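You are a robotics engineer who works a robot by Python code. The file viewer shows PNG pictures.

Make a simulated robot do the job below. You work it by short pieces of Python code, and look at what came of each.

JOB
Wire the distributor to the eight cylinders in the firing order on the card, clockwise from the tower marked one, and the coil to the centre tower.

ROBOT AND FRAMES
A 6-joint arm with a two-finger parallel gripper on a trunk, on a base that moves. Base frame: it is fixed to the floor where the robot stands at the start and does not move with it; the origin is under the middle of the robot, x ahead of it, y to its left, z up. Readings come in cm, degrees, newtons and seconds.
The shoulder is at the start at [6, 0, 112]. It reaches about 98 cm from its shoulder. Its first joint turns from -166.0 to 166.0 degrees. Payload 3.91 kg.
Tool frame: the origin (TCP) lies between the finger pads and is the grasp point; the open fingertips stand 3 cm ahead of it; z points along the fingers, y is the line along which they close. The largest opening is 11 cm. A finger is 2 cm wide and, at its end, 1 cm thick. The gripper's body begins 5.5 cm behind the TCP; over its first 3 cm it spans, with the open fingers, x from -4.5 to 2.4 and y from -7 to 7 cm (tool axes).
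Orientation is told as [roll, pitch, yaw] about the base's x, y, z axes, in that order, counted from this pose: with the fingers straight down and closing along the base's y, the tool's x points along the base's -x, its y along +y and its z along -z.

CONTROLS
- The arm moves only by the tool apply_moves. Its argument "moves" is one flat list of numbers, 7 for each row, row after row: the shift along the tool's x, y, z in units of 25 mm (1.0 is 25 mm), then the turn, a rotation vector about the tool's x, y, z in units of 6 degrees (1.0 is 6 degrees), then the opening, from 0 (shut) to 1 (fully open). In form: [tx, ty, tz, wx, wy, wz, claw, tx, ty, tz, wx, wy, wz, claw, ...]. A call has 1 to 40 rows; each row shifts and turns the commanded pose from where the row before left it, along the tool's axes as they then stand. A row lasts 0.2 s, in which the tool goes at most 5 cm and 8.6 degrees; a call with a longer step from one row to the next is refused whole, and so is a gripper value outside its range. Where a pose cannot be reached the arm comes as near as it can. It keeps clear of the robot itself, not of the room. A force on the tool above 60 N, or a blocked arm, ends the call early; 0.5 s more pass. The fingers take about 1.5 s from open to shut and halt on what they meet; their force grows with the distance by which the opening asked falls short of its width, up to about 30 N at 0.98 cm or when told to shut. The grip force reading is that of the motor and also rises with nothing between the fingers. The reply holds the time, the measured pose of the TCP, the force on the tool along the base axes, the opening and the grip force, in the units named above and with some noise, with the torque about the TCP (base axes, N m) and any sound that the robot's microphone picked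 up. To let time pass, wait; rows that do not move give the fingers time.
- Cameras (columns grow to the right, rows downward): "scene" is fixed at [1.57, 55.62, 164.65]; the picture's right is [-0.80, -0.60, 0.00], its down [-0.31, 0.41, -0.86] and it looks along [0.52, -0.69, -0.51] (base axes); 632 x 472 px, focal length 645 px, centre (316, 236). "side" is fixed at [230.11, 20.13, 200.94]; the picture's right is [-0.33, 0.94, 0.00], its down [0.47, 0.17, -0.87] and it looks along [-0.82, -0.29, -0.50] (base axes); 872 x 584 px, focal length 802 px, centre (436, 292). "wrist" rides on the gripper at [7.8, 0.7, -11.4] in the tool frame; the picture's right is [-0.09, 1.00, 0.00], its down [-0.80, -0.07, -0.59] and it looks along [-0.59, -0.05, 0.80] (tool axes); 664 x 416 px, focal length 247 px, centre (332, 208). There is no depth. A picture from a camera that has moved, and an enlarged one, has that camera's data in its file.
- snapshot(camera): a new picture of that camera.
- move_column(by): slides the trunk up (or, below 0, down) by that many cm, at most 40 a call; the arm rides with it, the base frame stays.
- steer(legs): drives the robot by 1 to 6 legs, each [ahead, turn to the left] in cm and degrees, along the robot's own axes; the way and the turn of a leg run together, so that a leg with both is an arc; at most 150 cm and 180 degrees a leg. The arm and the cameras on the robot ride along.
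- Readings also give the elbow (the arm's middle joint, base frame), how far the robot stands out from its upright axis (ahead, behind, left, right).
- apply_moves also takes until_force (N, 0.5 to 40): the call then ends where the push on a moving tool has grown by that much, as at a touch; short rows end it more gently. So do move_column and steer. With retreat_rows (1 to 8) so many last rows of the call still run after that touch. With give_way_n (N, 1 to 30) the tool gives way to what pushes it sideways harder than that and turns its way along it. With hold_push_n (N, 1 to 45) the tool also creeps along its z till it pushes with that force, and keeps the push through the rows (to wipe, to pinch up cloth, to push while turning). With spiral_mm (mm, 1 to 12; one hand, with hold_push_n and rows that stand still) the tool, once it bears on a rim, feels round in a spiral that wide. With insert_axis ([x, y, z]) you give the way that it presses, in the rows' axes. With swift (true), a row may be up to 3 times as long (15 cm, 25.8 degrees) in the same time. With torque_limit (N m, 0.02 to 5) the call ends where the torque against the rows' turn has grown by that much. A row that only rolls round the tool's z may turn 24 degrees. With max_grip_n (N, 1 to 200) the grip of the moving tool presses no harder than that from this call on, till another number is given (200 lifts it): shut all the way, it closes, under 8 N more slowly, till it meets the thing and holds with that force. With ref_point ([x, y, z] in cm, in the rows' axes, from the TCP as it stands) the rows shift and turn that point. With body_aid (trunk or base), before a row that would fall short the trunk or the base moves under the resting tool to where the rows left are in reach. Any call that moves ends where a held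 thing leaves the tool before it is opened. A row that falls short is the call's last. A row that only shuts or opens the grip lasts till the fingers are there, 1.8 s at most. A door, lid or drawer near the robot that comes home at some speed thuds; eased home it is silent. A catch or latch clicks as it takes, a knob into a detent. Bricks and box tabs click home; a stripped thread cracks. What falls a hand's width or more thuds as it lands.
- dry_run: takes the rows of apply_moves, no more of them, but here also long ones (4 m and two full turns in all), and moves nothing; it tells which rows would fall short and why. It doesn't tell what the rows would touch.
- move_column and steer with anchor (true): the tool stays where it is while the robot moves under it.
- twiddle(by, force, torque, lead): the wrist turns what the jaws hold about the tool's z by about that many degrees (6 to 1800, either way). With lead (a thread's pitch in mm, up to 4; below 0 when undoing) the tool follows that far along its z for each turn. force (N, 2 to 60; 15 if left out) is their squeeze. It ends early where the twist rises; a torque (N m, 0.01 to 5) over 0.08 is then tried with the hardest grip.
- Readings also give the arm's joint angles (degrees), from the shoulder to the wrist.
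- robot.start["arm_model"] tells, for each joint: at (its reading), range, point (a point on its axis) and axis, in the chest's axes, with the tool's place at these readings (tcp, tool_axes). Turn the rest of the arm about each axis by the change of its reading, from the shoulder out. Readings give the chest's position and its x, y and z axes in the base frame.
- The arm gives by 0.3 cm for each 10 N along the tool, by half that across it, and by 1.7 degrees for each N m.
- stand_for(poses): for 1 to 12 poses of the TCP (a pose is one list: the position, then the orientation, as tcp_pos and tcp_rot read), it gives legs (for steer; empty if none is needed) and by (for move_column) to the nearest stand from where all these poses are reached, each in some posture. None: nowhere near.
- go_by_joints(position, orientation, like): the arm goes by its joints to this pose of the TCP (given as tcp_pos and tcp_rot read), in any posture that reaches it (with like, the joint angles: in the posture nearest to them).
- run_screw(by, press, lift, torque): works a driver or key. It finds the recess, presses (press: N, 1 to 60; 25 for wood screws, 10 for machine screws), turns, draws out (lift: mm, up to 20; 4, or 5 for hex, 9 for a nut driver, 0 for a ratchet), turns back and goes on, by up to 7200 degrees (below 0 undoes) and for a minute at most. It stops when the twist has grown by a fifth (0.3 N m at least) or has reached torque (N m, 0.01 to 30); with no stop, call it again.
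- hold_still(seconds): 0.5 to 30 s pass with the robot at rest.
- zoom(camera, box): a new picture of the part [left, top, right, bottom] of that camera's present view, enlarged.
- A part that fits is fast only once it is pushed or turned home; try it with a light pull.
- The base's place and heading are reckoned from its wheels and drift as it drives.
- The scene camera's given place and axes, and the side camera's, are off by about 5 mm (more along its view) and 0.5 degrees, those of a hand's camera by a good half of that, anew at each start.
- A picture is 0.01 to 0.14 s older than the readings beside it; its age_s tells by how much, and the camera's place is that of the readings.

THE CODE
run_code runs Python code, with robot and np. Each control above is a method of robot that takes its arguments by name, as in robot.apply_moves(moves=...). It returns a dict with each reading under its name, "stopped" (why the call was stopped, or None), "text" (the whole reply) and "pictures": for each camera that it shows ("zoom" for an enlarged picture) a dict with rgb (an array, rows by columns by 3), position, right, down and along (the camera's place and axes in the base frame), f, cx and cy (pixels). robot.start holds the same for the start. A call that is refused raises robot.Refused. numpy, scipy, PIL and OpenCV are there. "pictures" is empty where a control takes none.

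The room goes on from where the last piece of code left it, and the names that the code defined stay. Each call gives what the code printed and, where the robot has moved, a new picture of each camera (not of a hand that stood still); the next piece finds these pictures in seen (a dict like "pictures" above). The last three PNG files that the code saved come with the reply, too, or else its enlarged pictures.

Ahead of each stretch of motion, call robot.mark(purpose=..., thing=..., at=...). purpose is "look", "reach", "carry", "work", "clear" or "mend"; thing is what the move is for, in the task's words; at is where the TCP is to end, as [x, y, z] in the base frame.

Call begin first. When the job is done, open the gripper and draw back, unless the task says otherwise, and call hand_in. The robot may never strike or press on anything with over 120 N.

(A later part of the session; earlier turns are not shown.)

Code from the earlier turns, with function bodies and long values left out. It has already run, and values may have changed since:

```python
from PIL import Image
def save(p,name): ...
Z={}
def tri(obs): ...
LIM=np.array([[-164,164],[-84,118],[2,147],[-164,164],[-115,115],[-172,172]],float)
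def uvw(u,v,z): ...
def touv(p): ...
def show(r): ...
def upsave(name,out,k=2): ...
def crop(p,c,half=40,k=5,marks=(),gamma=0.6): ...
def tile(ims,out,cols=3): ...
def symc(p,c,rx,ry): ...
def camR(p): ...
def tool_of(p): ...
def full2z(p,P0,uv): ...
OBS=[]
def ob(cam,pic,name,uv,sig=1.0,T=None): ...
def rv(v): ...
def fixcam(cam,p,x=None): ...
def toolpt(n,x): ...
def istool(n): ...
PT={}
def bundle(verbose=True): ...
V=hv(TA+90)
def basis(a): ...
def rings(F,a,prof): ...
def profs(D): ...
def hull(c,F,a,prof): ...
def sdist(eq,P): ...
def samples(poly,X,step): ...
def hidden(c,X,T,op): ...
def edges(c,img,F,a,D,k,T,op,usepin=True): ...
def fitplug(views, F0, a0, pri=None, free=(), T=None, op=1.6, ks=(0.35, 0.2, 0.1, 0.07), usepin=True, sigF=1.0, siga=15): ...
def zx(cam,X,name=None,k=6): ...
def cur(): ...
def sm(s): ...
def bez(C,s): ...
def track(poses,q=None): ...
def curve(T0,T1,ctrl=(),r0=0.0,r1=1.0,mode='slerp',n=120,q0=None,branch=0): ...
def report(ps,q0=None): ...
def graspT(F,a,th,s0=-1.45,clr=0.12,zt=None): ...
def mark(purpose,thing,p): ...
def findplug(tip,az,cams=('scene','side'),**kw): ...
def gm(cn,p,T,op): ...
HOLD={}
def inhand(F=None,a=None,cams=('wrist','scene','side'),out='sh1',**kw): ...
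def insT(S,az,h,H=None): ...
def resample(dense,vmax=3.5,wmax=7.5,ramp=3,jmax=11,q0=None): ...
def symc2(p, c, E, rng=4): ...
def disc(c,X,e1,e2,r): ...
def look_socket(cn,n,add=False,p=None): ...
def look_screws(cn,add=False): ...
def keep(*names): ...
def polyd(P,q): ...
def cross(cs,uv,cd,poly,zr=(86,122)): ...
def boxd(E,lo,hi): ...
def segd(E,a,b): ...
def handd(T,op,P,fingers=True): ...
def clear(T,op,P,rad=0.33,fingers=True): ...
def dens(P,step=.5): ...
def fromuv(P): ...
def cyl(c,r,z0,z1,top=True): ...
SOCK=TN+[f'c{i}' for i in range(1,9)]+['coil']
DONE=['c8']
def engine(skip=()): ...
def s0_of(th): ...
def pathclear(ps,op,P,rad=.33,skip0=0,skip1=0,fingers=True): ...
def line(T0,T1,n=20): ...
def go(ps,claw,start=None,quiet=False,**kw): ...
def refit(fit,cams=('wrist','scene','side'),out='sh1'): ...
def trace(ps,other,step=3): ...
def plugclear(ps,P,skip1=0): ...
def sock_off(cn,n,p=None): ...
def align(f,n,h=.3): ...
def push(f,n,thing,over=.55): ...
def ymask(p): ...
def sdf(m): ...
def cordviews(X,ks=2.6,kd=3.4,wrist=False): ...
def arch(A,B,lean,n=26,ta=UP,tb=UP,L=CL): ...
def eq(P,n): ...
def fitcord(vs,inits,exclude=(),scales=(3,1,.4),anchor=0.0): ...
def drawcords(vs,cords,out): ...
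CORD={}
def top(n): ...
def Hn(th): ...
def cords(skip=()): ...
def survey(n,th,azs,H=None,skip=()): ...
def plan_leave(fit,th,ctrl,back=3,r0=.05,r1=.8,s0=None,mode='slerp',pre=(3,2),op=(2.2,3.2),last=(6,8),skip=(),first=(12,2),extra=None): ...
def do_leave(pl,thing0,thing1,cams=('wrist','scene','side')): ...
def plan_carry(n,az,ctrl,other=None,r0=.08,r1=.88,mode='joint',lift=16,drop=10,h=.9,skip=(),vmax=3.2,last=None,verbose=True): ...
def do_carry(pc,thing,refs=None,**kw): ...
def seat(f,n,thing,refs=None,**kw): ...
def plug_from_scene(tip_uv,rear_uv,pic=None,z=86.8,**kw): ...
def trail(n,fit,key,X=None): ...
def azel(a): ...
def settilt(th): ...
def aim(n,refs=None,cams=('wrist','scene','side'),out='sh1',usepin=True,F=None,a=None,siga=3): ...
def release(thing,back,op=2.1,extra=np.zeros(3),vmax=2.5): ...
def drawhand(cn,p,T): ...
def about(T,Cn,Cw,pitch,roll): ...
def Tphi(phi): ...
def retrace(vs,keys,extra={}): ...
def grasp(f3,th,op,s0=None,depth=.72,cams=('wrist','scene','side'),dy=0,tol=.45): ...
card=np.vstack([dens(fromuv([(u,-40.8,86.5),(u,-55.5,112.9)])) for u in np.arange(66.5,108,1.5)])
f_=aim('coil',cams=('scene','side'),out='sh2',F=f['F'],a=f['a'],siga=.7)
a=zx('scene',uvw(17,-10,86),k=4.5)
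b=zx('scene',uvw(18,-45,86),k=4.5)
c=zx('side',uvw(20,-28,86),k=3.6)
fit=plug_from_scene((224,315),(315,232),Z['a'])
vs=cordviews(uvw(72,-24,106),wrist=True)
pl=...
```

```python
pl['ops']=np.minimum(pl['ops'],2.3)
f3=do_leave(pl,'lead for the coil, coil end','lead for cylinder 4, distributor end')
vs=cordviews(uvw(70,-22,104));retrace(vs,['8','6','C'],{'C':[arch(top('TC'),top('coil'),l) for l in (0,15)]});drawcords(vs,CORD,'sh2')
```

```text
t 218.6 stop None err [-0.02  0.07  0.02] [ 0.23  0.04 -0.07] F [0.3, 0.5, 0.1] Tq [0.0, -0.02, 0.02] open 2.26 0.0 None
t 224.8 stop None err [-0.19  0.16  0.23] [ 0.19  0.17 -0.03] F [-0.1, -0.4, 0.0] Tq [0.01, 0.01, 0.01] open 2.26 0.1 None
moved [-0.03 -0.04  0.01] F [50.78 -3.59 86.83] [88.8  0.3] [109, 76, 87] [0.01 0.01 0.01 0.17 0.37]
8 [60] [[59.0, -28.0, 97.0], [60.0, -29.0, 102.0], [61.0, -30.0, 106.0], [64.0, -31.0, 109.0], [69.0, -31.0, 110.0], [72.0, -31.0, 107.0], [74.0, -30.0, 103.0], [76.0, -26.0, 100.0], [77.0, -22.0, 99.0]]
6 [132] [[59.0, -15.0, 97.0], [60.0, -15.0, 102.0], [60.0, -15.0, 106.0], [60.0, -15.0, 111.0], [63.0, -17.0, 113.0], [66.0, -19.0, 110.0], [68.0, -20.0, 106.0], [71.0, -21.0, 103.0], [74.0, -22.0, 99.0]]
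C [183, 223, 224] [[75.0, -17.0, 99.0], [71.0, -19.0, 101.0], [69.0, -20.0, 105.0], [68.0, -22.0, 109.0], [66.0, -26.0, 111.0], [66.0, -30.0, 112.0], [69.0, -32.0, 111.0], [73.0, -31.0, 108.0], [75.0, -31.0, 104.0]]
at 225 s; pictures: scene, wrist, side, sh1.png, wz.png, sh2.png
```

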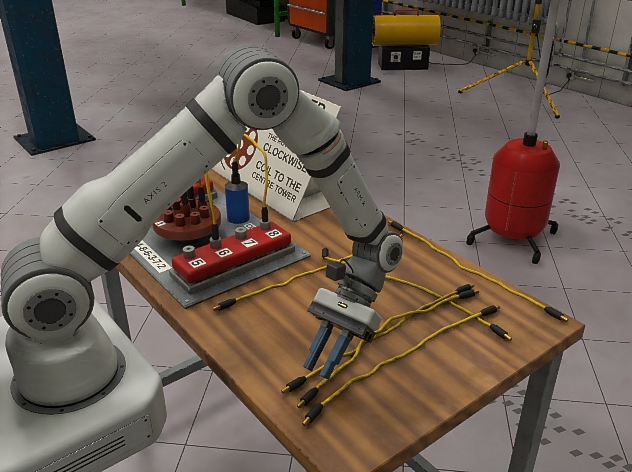

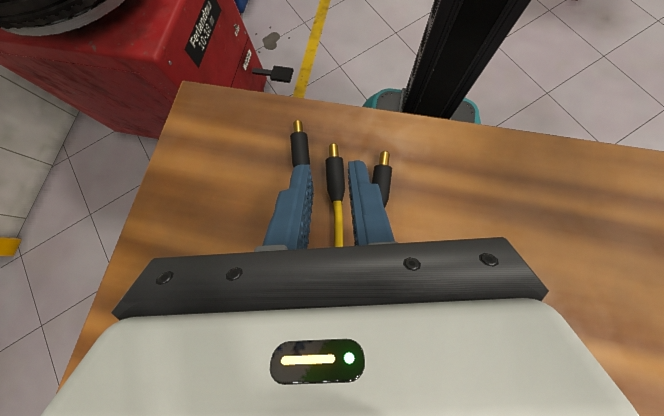

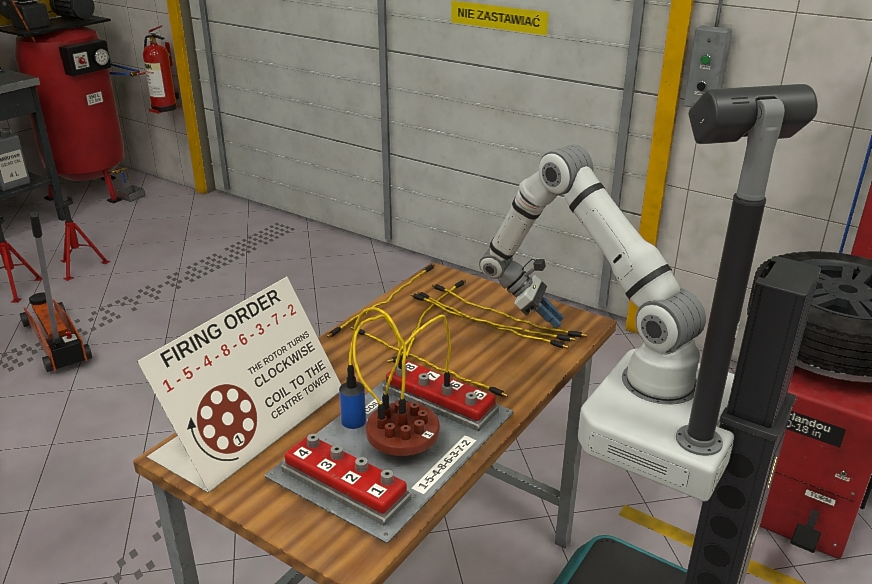

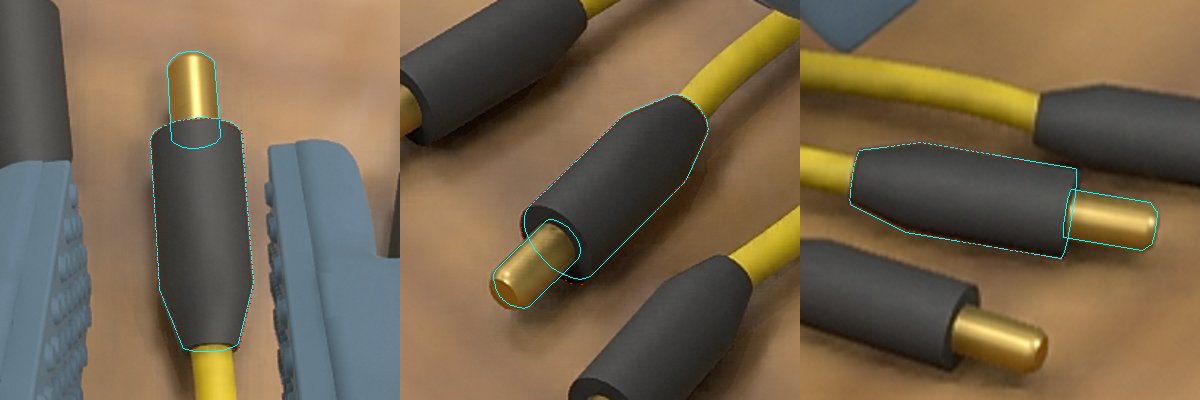

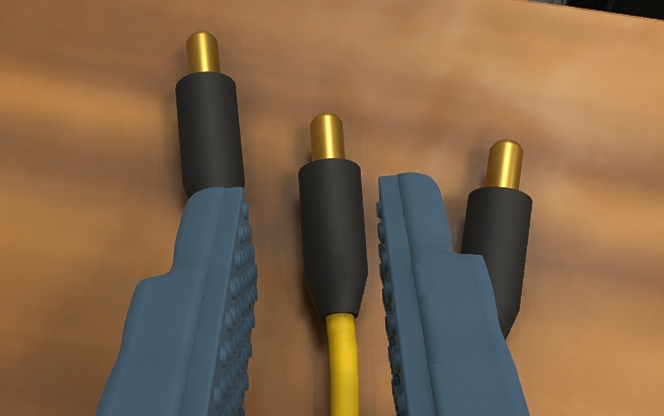

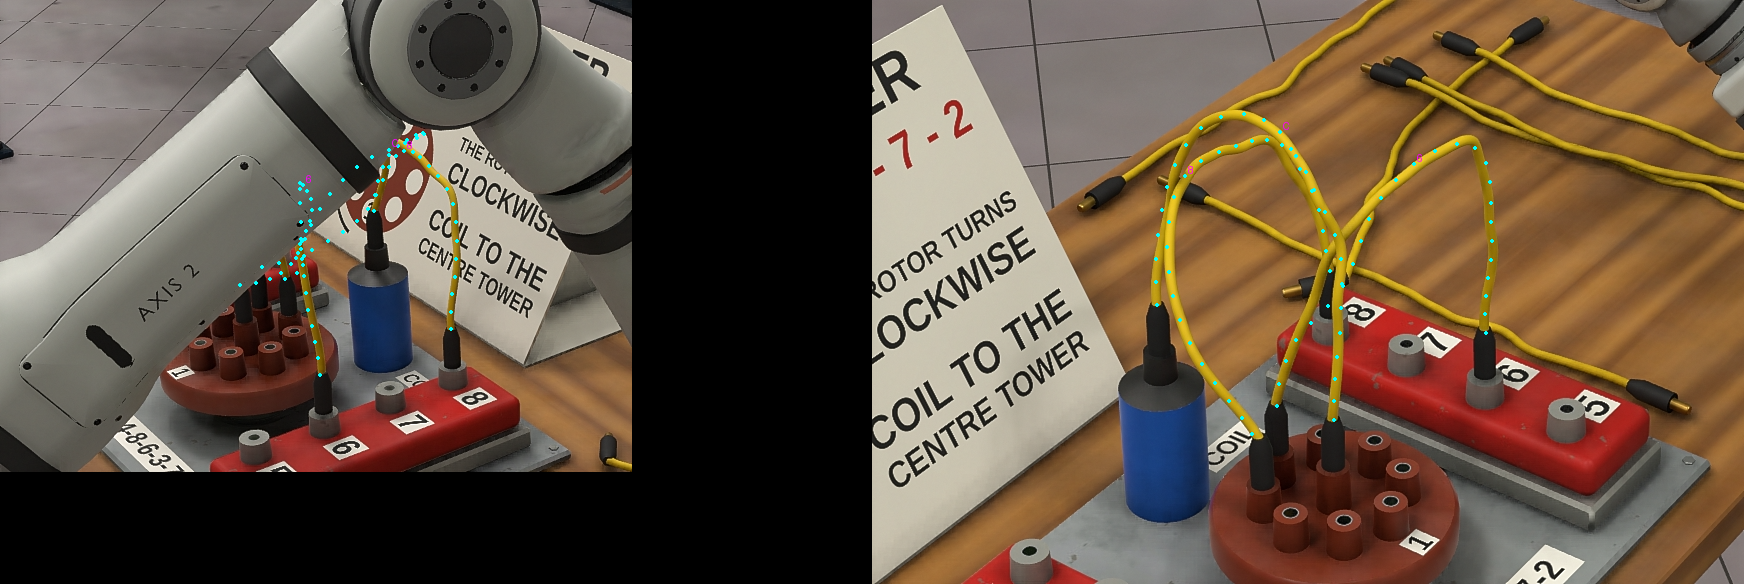

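```python
import inspect
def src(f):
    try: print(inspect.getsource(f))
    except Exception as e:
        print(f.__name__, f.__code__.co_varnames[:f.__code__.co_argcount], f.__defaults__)
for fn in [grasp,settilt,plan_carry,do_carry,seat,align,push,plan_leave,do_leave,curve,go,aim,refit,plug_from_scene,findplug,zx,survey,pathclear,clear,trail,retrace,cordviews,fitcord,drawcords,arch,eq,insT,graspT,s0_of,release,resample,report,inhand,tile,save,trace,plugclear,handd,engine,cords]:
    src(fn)
print(f3)
print(DONE)
print({k:np.round(touv(v),1) for k,v in PT.items()})
```

```text
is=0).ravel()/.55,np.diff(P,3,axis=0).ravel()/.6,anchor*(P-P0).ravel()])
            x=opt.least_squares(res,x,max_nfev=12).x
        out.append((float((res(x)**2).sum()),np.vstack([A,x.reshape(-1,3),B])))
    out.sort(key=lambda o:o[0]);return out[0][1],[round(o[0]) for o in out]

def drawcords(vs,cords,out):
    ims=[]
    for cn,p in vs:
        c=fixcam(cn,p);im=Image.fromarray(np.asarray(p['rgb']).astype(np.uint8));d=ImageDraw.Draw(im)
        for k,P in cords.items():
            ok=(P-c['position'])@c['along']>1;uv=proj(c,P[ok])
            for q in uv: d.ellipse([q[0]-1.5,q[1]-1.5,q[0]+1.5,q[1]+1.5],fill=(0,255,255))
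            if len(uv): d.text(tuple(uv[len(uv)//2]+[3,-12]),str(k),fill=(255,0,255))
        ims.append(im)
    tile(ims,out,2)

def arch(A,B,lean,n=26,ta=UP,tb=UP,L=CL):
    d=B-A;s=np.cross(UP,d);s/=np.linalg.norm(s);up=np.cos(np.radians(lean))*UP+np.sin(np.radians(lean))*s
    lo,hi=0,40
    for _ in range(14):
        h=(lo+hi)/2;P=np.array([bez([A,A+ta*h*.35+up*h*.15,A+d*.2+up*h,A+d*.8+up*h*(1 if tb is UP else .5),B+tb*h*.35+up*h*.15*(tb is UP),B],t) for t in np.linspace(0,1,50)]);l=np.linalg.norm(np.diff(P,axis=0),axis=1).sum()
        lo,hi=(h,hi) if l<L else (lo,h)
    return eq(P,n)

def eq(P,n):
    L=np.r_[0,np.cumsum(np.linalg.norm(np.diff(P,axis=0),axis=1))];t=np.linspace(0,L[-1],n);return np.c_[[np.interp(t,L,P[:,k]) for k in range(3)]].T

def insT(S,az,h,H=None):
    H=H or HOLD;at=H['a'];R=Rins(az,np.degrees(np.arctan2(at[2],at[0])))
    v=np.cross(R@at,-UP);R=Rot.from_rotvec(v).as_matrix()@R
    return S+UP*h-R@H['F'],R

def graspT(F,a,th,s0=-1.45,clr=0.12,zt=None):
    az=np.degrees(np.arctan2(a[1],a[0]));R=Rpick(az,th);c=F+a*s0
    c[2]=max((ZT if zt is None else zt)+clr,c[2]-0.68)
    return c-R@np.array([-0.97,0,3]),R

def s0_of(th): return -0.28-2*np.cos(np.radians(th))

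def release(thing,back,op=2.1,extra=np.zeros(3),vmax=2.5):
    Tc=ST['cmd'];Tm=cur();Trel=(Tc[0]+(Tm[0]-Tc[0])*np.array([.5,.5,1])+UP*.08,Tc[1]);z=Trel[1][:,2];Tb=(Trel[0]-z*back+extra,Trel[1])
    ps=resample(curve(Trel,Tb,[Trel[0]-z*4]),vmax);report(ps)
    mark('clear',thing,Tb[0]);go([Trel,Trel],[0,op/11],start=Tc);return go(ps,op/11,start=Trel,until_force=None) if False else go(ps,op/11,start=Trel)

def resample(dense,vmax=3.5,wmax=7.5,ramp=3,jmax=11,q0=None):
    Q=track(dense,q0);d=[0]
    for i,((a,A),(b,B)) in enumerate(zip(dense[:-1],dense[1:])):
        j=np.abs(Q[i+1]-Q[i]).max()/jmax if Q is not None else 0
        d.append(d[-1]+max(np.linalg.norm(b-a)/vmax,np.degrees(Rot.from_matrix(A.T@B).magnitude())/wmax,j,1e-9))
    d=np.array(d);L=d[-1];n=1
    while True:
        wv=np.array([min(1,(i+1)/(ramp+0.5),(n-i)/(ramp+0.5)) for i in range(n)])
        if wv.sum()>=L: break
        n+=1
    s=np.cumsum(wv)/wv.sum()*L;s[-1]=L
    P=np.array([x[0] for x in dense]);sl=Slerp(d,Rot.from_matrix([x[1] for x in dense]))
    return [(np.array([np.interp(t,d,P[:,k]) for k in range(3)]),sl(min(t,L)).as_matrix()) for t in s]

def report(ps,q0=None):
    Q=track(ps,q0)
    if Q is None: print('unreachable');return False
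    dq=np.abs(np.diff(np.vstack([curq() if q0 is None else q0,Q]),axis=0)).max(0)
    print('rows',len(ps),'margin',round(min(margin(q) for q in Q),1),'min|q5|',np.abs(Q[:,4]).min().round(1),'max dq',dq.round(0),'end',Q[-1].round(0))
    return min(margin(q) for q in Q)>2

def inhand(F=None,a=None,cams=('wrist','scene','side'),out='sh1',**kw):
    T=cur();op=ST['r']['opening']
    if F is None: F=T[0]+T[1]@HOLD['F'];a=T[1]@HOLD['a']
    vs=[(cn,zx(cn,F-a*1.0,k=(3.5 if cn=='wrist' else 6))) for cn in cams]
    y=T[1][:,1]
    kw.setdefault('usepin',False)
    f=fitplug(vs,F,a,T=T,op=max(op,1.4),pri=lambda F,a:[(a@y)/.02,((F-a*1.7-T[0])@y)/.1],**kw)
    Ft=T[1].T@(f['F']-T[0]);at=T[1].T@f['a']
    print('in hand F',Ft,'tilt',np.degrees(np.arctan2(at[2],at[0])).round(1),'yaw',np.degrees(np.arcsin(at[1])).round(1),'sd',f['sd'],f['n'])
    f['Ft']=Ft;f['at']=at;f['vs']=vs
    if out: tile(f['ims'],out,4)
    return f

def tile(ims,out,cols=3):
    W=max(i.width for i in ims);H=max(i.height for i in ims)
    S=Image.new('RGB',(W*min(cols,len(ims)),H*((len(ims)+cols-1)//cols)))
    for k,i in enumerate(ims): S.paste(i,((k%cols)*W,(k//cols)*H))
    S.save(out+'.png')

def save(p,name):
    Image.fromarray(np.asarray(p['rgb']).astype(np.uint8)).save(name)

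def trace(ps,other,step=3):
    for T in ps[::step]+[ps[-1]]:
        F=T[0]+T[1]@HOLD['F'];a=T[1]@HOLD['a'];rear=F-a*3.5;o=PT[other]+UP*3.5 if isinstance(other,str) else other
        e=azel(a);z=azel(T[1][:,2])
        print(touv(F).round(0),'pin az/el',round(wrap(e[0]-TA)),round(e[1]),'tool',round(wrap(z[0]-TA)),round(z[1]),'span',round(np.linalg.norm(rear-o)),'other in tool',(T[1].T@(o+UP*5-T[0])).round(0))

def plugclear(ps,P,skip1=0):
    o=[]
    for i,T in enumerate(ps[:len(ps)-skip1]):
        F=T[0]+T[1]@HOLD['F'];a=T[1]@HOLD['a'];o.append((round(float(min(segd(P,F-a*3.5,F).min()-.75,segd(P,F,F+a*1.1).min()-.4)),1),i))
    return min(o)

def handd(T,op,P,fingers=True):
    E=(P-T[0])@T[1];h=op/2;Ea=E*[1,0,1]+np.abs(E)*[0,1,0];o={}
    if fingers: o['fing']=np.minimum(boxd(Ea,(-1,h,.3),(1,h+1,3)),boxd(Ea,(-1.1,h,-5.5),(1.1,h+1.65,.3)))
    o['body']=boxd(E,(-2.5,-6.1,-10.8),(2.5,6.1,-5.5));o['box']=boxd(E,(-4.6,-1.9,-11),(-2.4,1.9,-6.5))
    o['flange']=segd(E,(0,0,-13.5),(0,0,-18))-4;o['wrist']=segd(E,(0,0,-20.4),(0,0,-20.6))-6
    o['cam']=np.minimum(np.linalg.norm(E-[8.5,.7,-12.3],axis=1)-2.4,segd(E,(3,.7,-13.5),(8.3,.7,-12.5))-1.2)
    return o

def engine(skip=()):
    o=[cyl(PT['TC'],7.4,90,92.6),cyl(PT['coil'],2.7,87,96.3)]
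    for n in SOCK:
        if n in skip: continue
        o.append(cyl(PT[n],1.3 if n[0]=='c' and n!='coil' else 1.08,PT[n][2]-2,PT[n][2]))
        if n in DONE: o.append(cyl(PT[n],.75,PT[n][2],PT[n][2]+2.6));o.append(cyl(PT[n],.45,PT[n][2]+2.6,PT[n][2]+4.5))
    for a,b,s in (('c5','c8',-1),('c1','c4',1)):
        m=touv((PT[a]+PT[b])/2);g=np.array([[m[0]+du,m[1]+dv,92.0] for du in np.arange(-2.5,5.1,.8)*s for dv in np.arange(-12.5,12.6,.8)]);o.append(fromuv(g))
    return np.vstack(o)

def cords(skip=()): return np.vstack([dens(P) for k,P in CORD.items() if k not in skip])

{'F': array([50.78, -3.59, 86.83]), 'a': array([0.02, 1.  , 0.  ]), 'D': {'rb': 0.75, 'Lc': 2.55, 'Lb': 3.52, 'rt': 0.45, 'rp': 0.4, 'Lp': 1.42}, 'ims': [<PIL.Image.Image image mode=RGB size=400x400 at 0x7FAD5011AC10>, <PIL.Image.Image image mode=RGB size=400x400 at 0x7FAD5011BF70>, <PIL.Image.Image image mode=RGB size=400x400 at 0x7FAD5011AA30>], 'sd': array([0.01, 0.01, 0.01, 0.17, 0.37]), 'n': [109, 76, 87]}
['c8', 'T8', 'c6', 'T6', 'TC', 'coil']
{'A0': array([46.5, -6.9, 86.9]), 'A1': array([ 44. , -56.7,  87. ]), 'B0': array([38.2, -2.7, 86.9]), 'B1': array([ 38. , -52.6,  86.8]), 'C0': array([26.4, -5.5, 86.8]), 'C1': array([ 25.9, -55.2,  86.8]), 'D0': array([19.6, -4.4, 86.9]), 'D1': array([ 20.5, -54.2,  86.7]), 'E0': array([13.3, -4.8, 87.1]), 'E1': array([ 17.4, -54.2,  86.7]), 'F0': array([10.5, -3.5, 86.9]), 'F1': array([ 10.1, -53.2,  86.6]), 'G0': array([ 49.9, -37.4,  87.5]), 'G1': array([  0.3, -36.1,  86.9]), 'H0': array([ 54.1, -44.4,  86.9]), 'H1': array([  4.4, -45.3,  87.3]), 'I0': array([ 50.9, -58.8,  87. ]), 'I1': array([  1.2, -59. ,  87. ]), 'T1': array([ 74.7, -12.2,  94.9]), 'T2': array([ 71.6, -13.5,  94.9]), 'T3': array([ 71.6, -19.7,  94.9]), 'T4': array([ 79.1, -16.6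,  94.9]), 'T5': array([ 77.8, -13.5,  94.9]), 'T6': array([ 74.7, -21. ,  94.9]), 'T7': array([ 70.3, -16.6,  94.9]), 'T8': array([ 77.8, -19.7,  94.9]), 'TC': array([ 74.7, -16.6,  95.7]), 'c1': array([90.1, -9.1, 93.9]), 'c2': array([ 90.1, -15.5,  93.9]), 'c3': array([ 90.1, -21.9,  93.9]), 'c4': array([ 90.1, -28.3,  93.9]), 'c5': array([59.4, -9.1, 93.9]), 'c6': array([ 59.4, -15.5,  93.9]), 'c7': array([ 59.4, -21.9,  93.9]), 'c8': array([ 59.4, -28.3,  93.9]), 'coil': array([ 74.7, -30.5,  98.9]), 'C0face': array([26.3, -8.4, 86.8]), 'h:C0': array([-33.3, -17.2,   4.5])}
at 225 s; pictures: none, as the robot has not moved
```

```python
for c in ('scene','side','wrist'):
    p=robot.snapshot(camera=c)['pictures'][c]; 
    im=Image.fromarray(np.asarray(p['rgb']).astype(np.uint8)); im=im.resize((int(im.width*1.5),int(im.height*1.5)),Image.LANCZOS); im.save('v_'+c+'.png')
```

```text
at 225 s; pictures: v_scene.png, v_side.png, v_wrist.png
```

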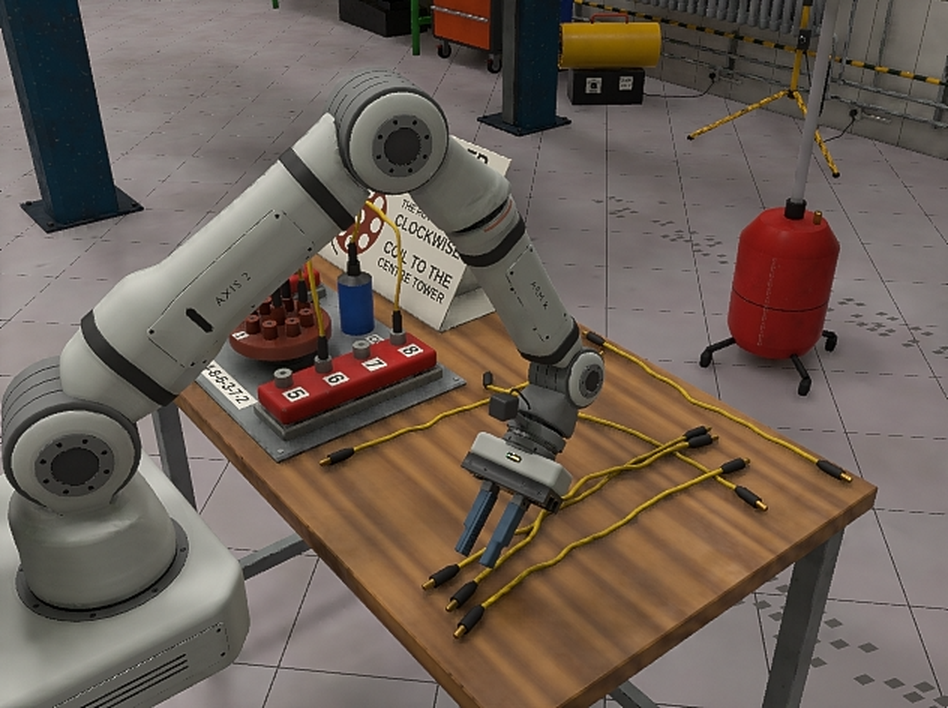

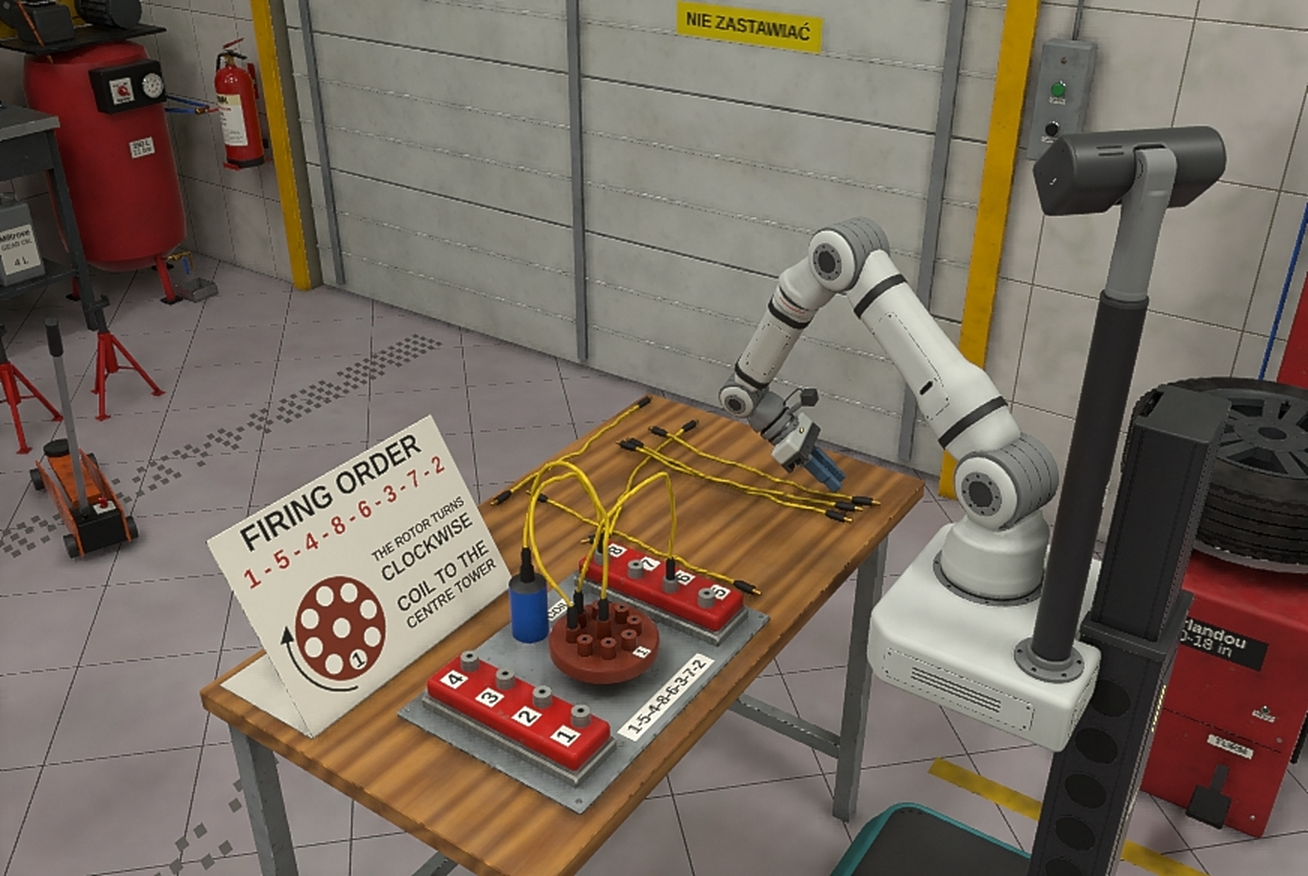

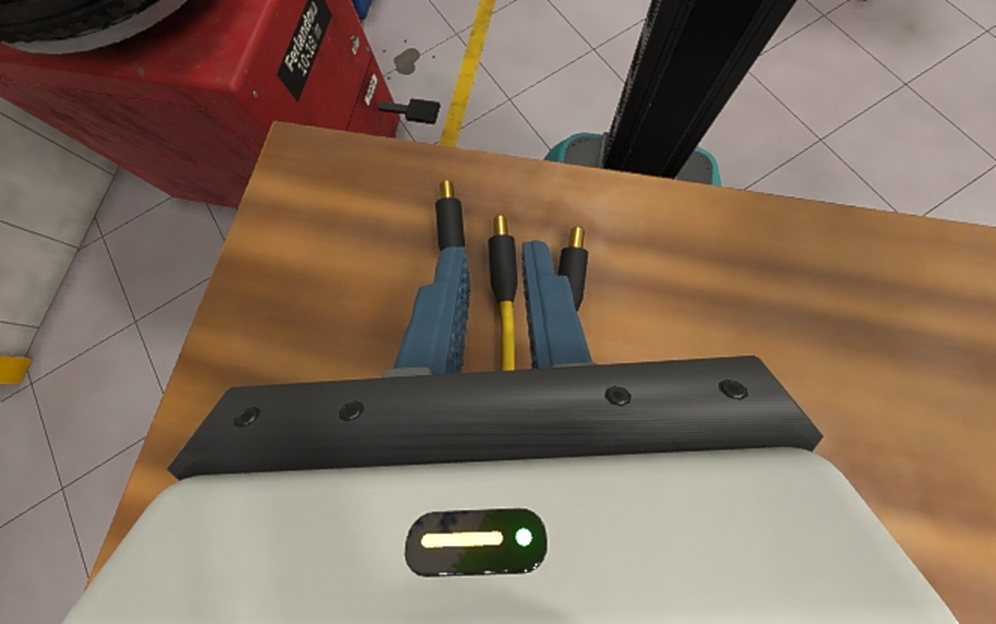

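```python
Tg_=graspT(f3['F'],f3['a'],50,s0_of(50)); mark('reach','lead for cylinder 4, distributor end',Tg_[0])
f=grasp(f3,50,2.3,depth=.68)
if f is not None: settilt(50); print(HOLD)
```

```text
t 227.1 stop None err [-0.03  0.03 -0.03] [0.16 0.06 0.  ] F [0.3, 0.3, 2.7] Tq [0.06, -0.04, 0.04] open 2.26 0.1 None
open 1.36 29.6 [0.3, -0.3, 1.0]
in hand F [ 0.54 -0.01  3.84] tilt 53.2 yaw -0.3 sd [0.01 0.01 0.02 0.21 0.61] [58, 24, 23]
moved [-0.01  0.06 -0.09] [89.1 -3. ]
{'F': array([ 0.54, -0.  ,  3.84]), 'a': array([0.64, 0.  , 0.77])}
at 228 s; pictures: scene, wrist, side, sh1.png
```

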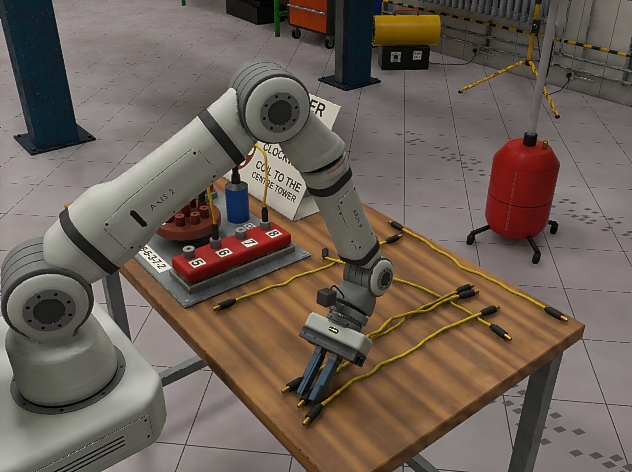

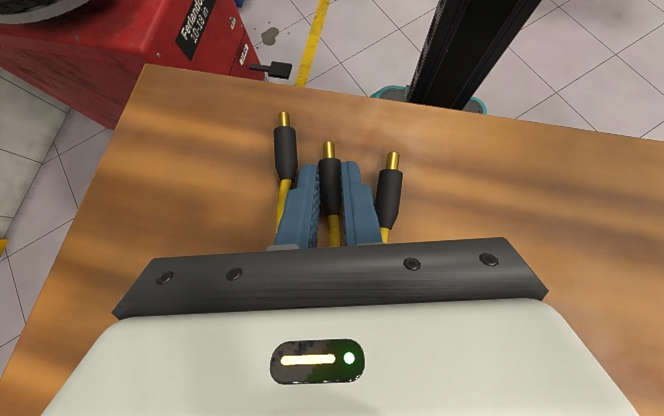

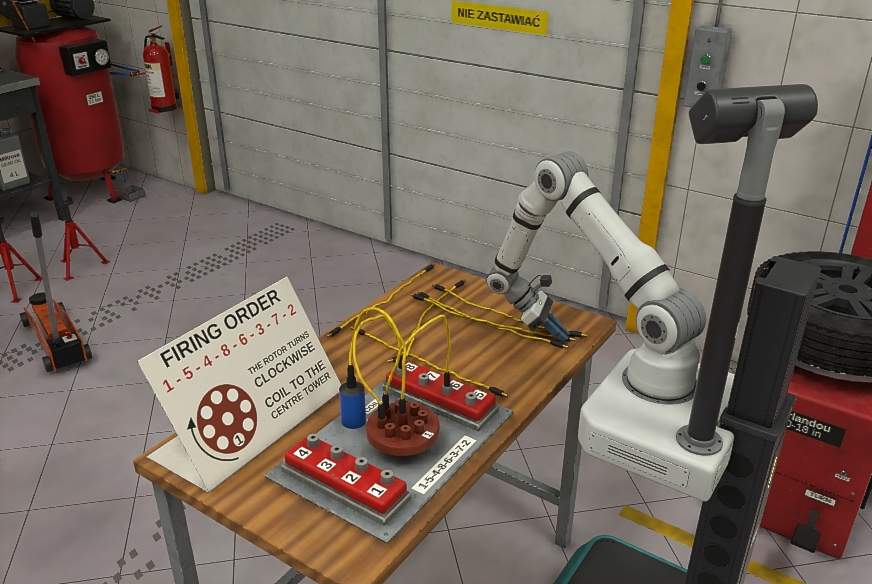

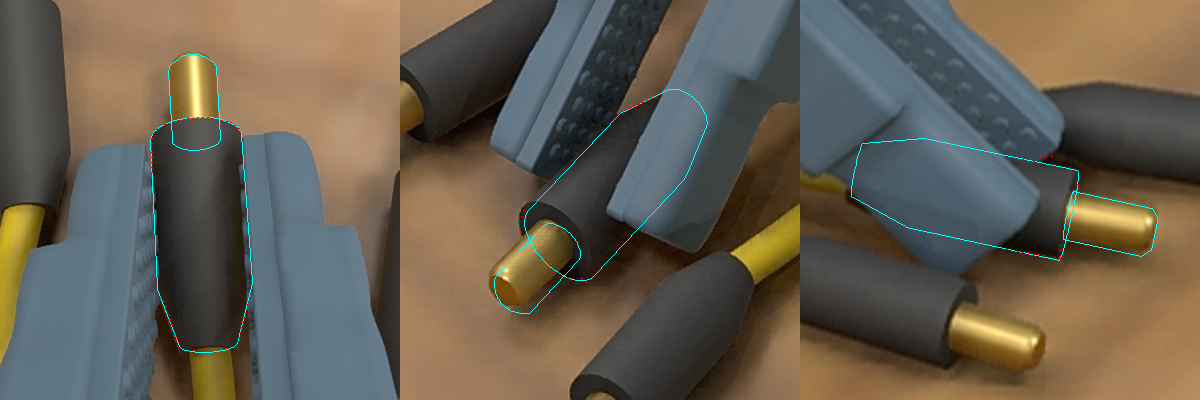

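```python
CORD['8']=eq(np.vstack([fromuv(np.array([(59.4,-28.3,97.4),(59.8,-29.2,102.1),(61.4,-30.6,106.5),(65.2,-31.1,109.1),(69.9,-31,110.1),(74.4,-29.5,109.2),(77.6,-27,106.6),(78.9,-23.9,103.2),(78.2,-20.8,99.6)])),top('T8')]),26)
CORD['6']=arch(top('c6'),top('T6'),5)
CORD['C']=arch(top('TC'),top('coil'),0)
vs=[('scene',zx('scene',uvw(70,-22,104),k=2.6)),('side',zx('side',uvw(70,-22,104),k=3.4))]
drawcords(vs,CORD,'sh2')
a=zx('scene',uvw(18,-35,87),k=3.2);b=zx('side',uvw(18,-35,87),k=5)
tile([Image.fromarray(np.asarray(x['rgb']).astype(np.uint8)) for x in (a,b)],'sh3',2)
```

```text
at 228 s; pictures: sh2.png, sh3.png
```

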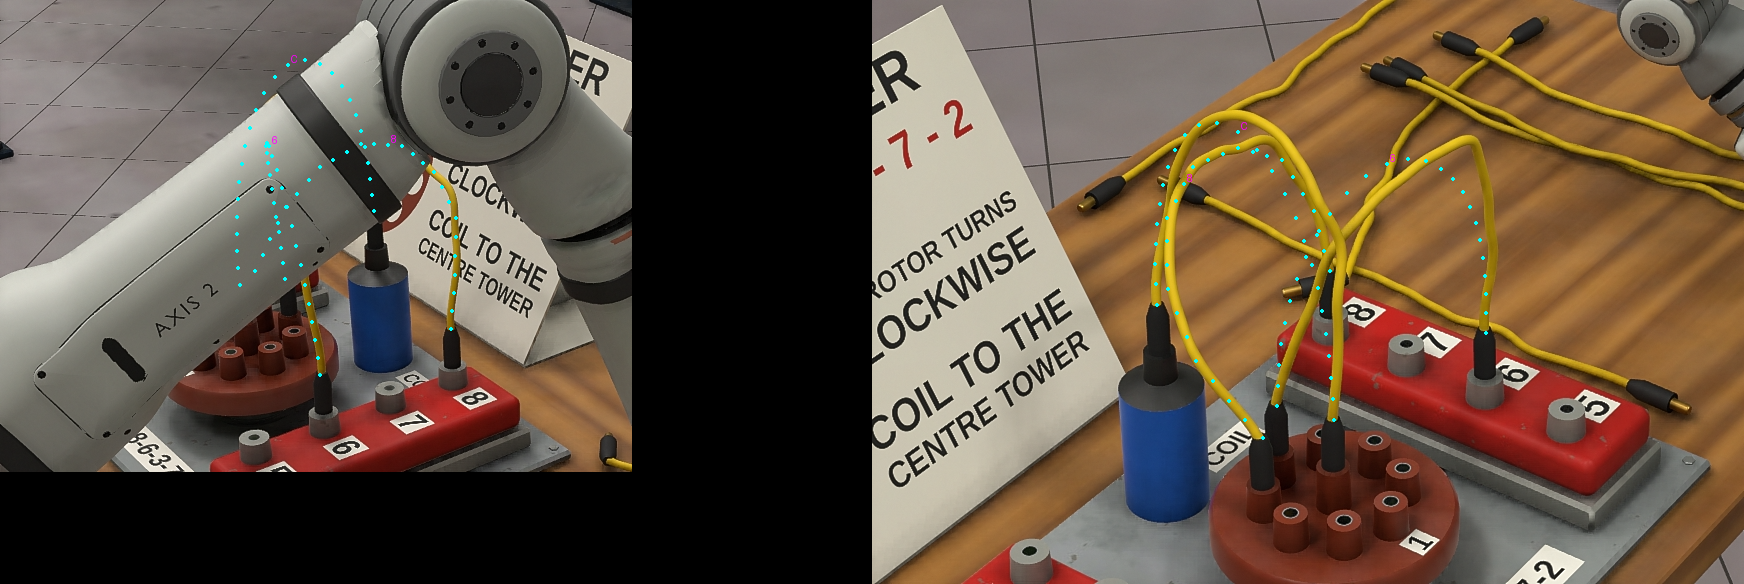

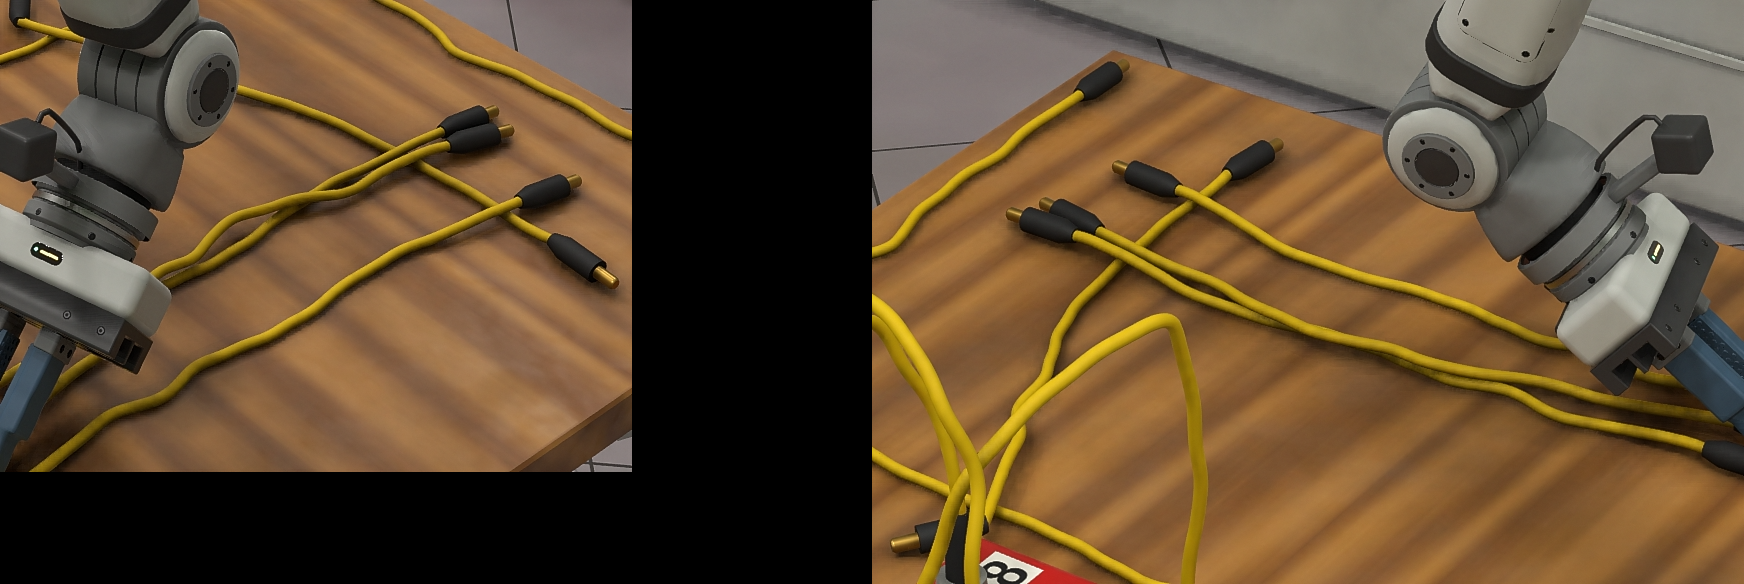

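```python
CORD['6']=eq(np.vstack([fromuv(np.array([(59.4,-15.5,97.4),(59.3,-15,103),(59.6,-15,109),(61.5,-15.5,113.5),(66,-17,113.5),(70.5,-19,109.5),(73.5,-20.3,103.5)])),top('T6')]),26)
drawcords(vs,CORD,'sh2')
print(touv(cur()[0]))
survey('T4',50,[-70,-80,-90,-100,-110],H=HOLD)
pc=plan_carry('T4',-90,[uvw(14,2,122),uvw(50,6,112),uvw(82,6,104)],other=uvw(18,-45,87),r0=.08,r1=.7,mode='joint',lift=18,drop=1.5,last=V*9,h=.8)
```

```text
[16.42 -8.92 88.79]
T4 50 -70 eng (0.6, 'fing') noF (4.0, 'body') cord (1.0, 'fing') [-55.  34. 115. -98.  22. 127.]
T4 50 -80 eng (0.9, 'fing') noF (4.5, 'body') cord (1.3, 'fing') [-58.  35. 112. -83.  29. 123.]
T4 50 -90 eng (1.1, 'fing') noF (5.0, 'body') cord (1.7, 'fing') [-59.  37. 108. -72.  36. 122.]
T4 50 -100 eng (0.9, 'fing') noF (5.5, 'body') cord (2.1, 'fing') [-61.  40. 103. -64.  43. 122.]
T4 50 -110 eng (0.7, 'fing') noF (6.1, 'body') cord (2.6, 'fing') [-61.  42.  97. -56.  50. 123.]
rows 32 margin -2.1 min|q5| 36.6 max dq [ 8.  7.  5.  5.  3. 10.] end [-59.  35. 107. -69.  37. 118.]
cords ((2.0, 'fing'), 31) engine ((2.0, 'fing'), 31) plug-eng (1.2, 29) plug-cords (2.9, 31)
seated: eng (1.1, 'fing') cords (1.7, 'fing') [-59.  37. 108. -72.  36. 122.]
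[16. -6. 88.] pin az/el 106 0 tool 106 -40 span 36 other in tool [-21.  -8. -28.]
[16. -4. 98.] pin az/el 108 -2 tool 113 -42 span 39 other in tool [-31. -10. -21.]
[ 22.  -1. 107.] pin az/el 118 -15 tool 145 -48 span 46 other in tool [-45.  -9.   0.]
[ 32.   1. 108.] pin az/el 132 -37 tool -174 -52 span 52 other in tool [-43.  -5.  29.]
[ 45.   1. 107.] pin az/el 152 -64 tool -129 -53 span 58 other in tool [-29. -16.  48.]
[ 59.  -0. 105.] pin az/el 168 -86 tool -96 -50 span 65 other in tool [-25. -39.  45.]
[ 71.  -3. 102.] pin az/el -114 -90 tool -90 -50 span 70 other in tool [-25. -53.  39.]
[ 79. -11.  98.] pin az/el -114 -90 tool -90 -50 span 71 other in tool [-21. -61.  30.]
[ 79. -17.  97.] pin az/el -114 -90 tool -90 -50 span 69 other in tool [-18. -61.  26.]
at 228 s; pictures: sh2.png
```

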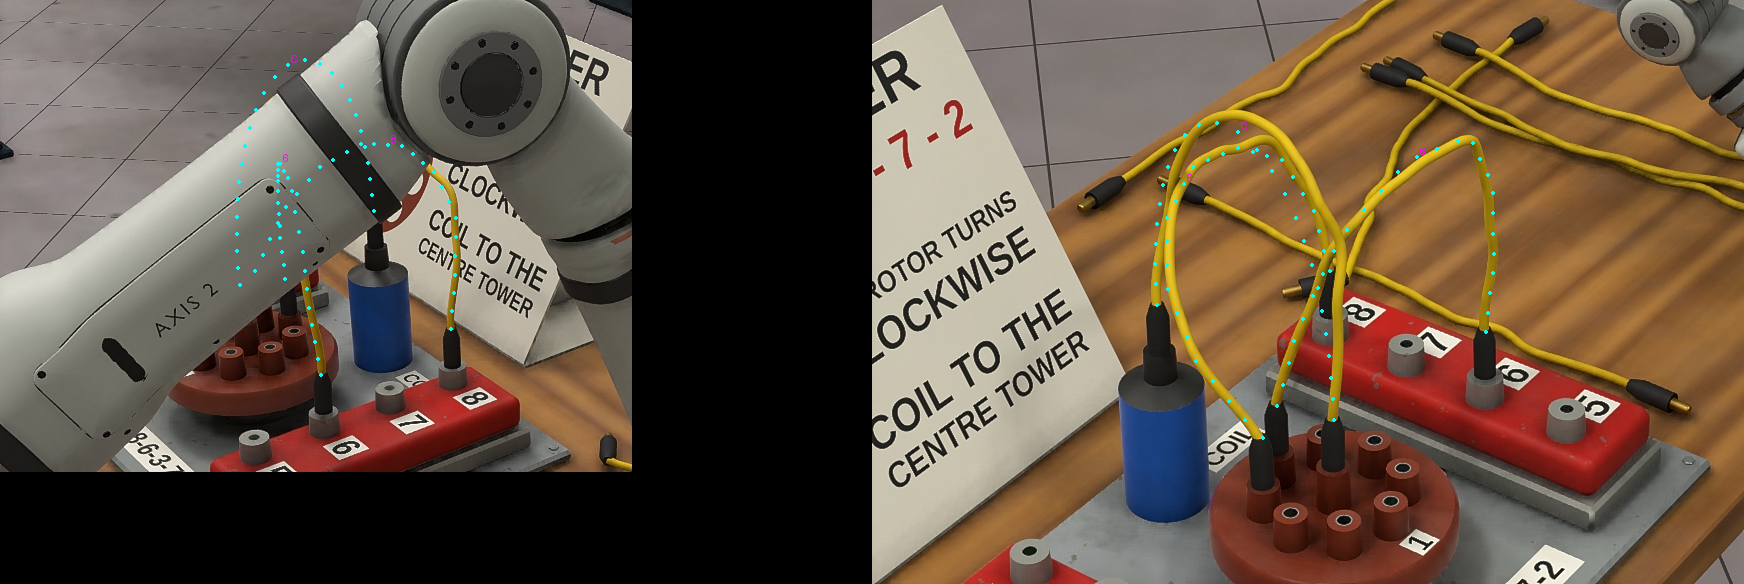

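```python
print(LIM.T)
print(track(pc['ps']).round(0)[::2].tolist())
for mode in ('slerp','joint'):
  for r1 in (.8,.9):
    print(mode,r1)
    pc=plan_carry('T4',-90,[uvw(16,-4,124),uvw(50,0,112),uvw(82,4,104)],other=uvw(18,-45,87),r0=.1,r1=r1,mode=mode,lift=18,drop=1.5,last=V*9,h=.8,verbose=(r1==.9))
    if r1==.9: print(track(pc['ps']).round(0)[::3].tolist())
```

```text
[[-164.  -84.    2. -164. -115. -172.]
 [ 164.  118.  147.  164.  115.  172.]]
[[16.0, 50.0, 108.0, -25.0, 70.0, -12.0], [16.0, 44.0, 110.0, -25.0, 73.0, -14.0], [14.0, 33.0, 116.0, -28.0, 74.0, -10.0], [9.0, 21.0, 125.0, -32.0, 72.0, -1.0], [-1.0, 8.0, 134.0, -35.0, 70.0, 13.0], [-14.0, -1.0, 141.0, -37.0, 67.0, 29.0], [-29.0, -8.0, 146.0, -39.0, 64.0, 47.0], [-44.0, -11.0, 148.0, -41.0, 61.0, 66.0], [-57.0, -10.0, 149.0, -46.0, 56.0, 86.0], [-65.0, -6.0, 148.0, -54.0, 49.0, 105.0], [-69.0, -0.0, 146.0, -64.0, 43.0, 121.0], [-71.0, 8.0, 139.0, -68.0, 41.0, 128.0], [-71.0, 17.0, 130.0, -68.0, 41.0, 128.0], [-69.0, 25.0, 120.0, -67.0, 41.0, 125.0], [-65.0, 31.0, 112.0, -68.0, 39.0, 121.0], [-60.0, 34.0, 108.0, -69.0, 37.0, 118.0]]
slerp 0.8
rows 33 margin 4.7 min|q5| 33.5 max dq [ 7.  6.  5.  7.  5. 11.] end [-59.  35. 107. -69.  37. 118.]
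cords ((2.0, 'fing'), 32) engine ((2.0, 'fing'), 32) plug-eng (1.2, 30) plug-cords (2.9, 32)
seated: eng (1.1, 'fing') cords (1.7, 'fing') [-59.  37. 108. -72.  36. 122.]
slerp 0.9
rows 32 margin 9.1 min|q5| 34.6 max dq [ 7.  5.  4.  8.  5. 11.] end [-59.  35. 107. -69.  37. 118.]
cords ((2.0, 'fing'), 31) engine ((2.0, 'fing'), 31) plug-eng (1.2, 29) plug-cords (2.9, 31)
seated: eng (1.1, 'fing') cords (1.7, 'fing') [-59.  37. 108. -72.  36. 122.]
[16. -6. 88.] pin az/el 106 0 tool 106 -40 span 36 other in tool [-21.  -8. -28.]
[16. -5. 98.] pin az/el 106 -2 tool 106 -42 span 38 other in tool [-30.  -9. -21.]
[ 23.  -3. 107.] pin az/el 104 -14 tool 106 -54 span 44 other in tool [-41. -15.  -6.]
[ 36.  -2. 109.] pin az/el 102 -32 tool 110 -72 span 50 other in tool [-43. -24.   9.]
[ 48.  -1. 107.] pin az/el 101 -52 tool -144 -86 span 56 other in tool [-39. -34.  22.]
[ 59.  -2. 105.] pin az/el 100 -68 tool -94 -71 span 62 other in tool [-33. -43.  31.]
[ 70.  -4. 102.] pin az/el 98 -82 tool -90 -58 span 69 other in tool [-27. -53.  35.]
[ 79. -11.  98.] pin az/el -95 -90 tool -90 -50 span 71 other in tool [-21. -61.  30.]
[ 79. -17.  97.] pin az/el -95 -90 tool -90 -50 span 69 other in tool [-18. -61.  26.]
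[[16.0, 50.0, 108.0, -25.0, 70.0, -12.0], [16.0, 40.0, 111.0, -24.0, 76.0, -15.0], [14.0, 24.0, 117.0, -20.0, 78.0, -17.0], [7.0, 10.0, 124.0, -12.0, 76.0, -13.0], [-6.0, -1.0, 131.0, -4.0, 67.0, -1.0], [-24.0, -6.0, 136.0, -3.0, 54.0, 18.0], [-43.0, -4.0, 138.0, -14.0, 40.0, 48.0], [-56.0, 3.0, 136.0, -34.0, 35.0, 81.0], [-66.0, 15.0, 128.0, -56.0, 37.0, 111.0], [-67.0, 28.0, 116.0, -67.0, 40.0, 123.0], [-60.0, 34.0, 108.0, -69.0, 37.0, 118.0]]
joint 0.8
rows 31 margin 7.8 min|q5| 36.6 max dq [7. 6. 5. 4. 3. 9.] end [-59.  35. 107. -69.  37. 118.]
cords ((2.0, 'fing'), 30) engine ((2.0, 'fing'), 30) plug-eng (1.2, 28) plug-cords (2.9, 30)
seated: eng (1.1, 'fing') cords (1.7, 'fing') [-59.  37. 108. -72.  36. 122.]
joint 0.9
rows 31 margin 12.8 min|q5| 36.6 max dq [7. 5. 4. 4. 3. 9.] end [-59.  35. 107. -69.  37. 118.]
cords ((2.0, 'fing'), 30) engine ((2.0, 'fing'), 30) plug-eng (1.2, 28) plug-cords (2.9, 30)
seated: eng (1.1, 'fing') cords (1.7, 'fing') [-59.  37. 108. -72.  36. 122.]
[16. -6. 88.] pin az/el 106 0 tool 106 -40 span 36 other in tool [-21.  -8. -28.]
[16. -5. 98.] pin az/el 107 -1 tool 109 -41 span 38 other in tool [-30. -10. -21.]
[ 23.  -3. 108.] pin az/el 113 -8 tool 131 -46 span 44 other in tool [-42. -12.  -5.]
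[ 34.  -2. 109.] pin az/el 124 -24 tool 163 -50 span 50 other in tool [-45. -12.  19.]
[ 47.  -2. 108.] pin az/el 138 -45 tool -160 -53 span 56 other in tool [-35. -15.  42.]
[ 60.  -3. 105.] pin az/el 154 -67 tool -124 -53 span 63 other in tool [-24. -31.  50.]
[ 73.  -5. 101.] pin az/el 167 -84 tool -98 -51 span 70 other in tool [-22. -52.  41.]
[ 79. -14.  98.] pin az/el -114 -90 tool -90 -50 span 70 other in tool [-20. -61.  28.]
[ 79. -17.  97.] pin az/el -114 -90 tool -90 -50 span 69 other in tool [-18. -61.  26.]
[[16.0, 50.0, 108.0, -25.0, 70.0, -12.0], [16.0, 40.0, 111.0, -24.0, 76.0, -15.0], [10.0, 25.0, 119.0, -27.0, 79.0, -8.0], [-4.0, 11.0, 127.0, -29.0, 78.0, 8.0], [-24.0, 4.0, 133.0, -29.0, 75.0, 32.0], [-44.0, 3.0, 134.0, -33.0, 69.0, 57.0], [-58.0, 7.0, 133.0, -40.0, 62.0, 81.0], [-67.0, 13.0, 129.0, -50.0, 53.0, 102.0], [-69.0, 22.0, 123.0, -61.0, 45.0, 118.0], [-65.0, 31.0, 112.0, -68.0, 39.0, 121.0], [-59.0, 35.0, 107.0, -69.0, 37.0, 118.0]]
at 228 s; pictures: none, as the robot has not moved
```

```python
pc=plan_carry('T4',-90,[uvw(16,-4,124),uvw(50,0,112),uvw(82,4,104)],other=None,r0=.1,r1=.88,mode='slerp',lift=18,drop=1.5,last=V*9,h=.8)
refs=['T4','T5','T1','T2']
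f=do_carry(pc,'lead for cylinder 4, distributor end',refs)
```

```text
rows 32 margin 8.3 min|q5| 34.4 max dq [ 7.  5.  5.  8.  5. 11.] end [-59.  35. 107. -69.  37. 118.]
cords ((2.0, 'fing'), 31) engine ((2.0, 'fing'), 31) plug-eng (1.2, 29) plug-cords (2.9, 31)
seated: eng (1.1, 'fing') cords (1.7, 'fing') [-59.  37. 108. -72.  36. 122.]
t 235.4 stop None err [-0.04 -0.09  0.19] [ 0.08 -0.17 -0.1 ] F [0.3, 0.1, 0.0] Tq [-0.01, -0.07, 0.03] open 1.36 29.5 None
refs [('T4', [-0.0, -0.02]), ('T5', [0.02, 0.01]), ('T1', [0.07, 0.02]), ('T2', [0.09, -0.01])] shift [0.05 0.14 0.1 ]
in hand [0.57 0.   3.76] 49.9 tip-socket [0.05 0.14 1.12] lean [0.3 0.2] [77, 57, 12] [0.01 0.01 0.01 0.27 0.16]
at 238 s; pictures: scene, wrist, side, sh1.png
```

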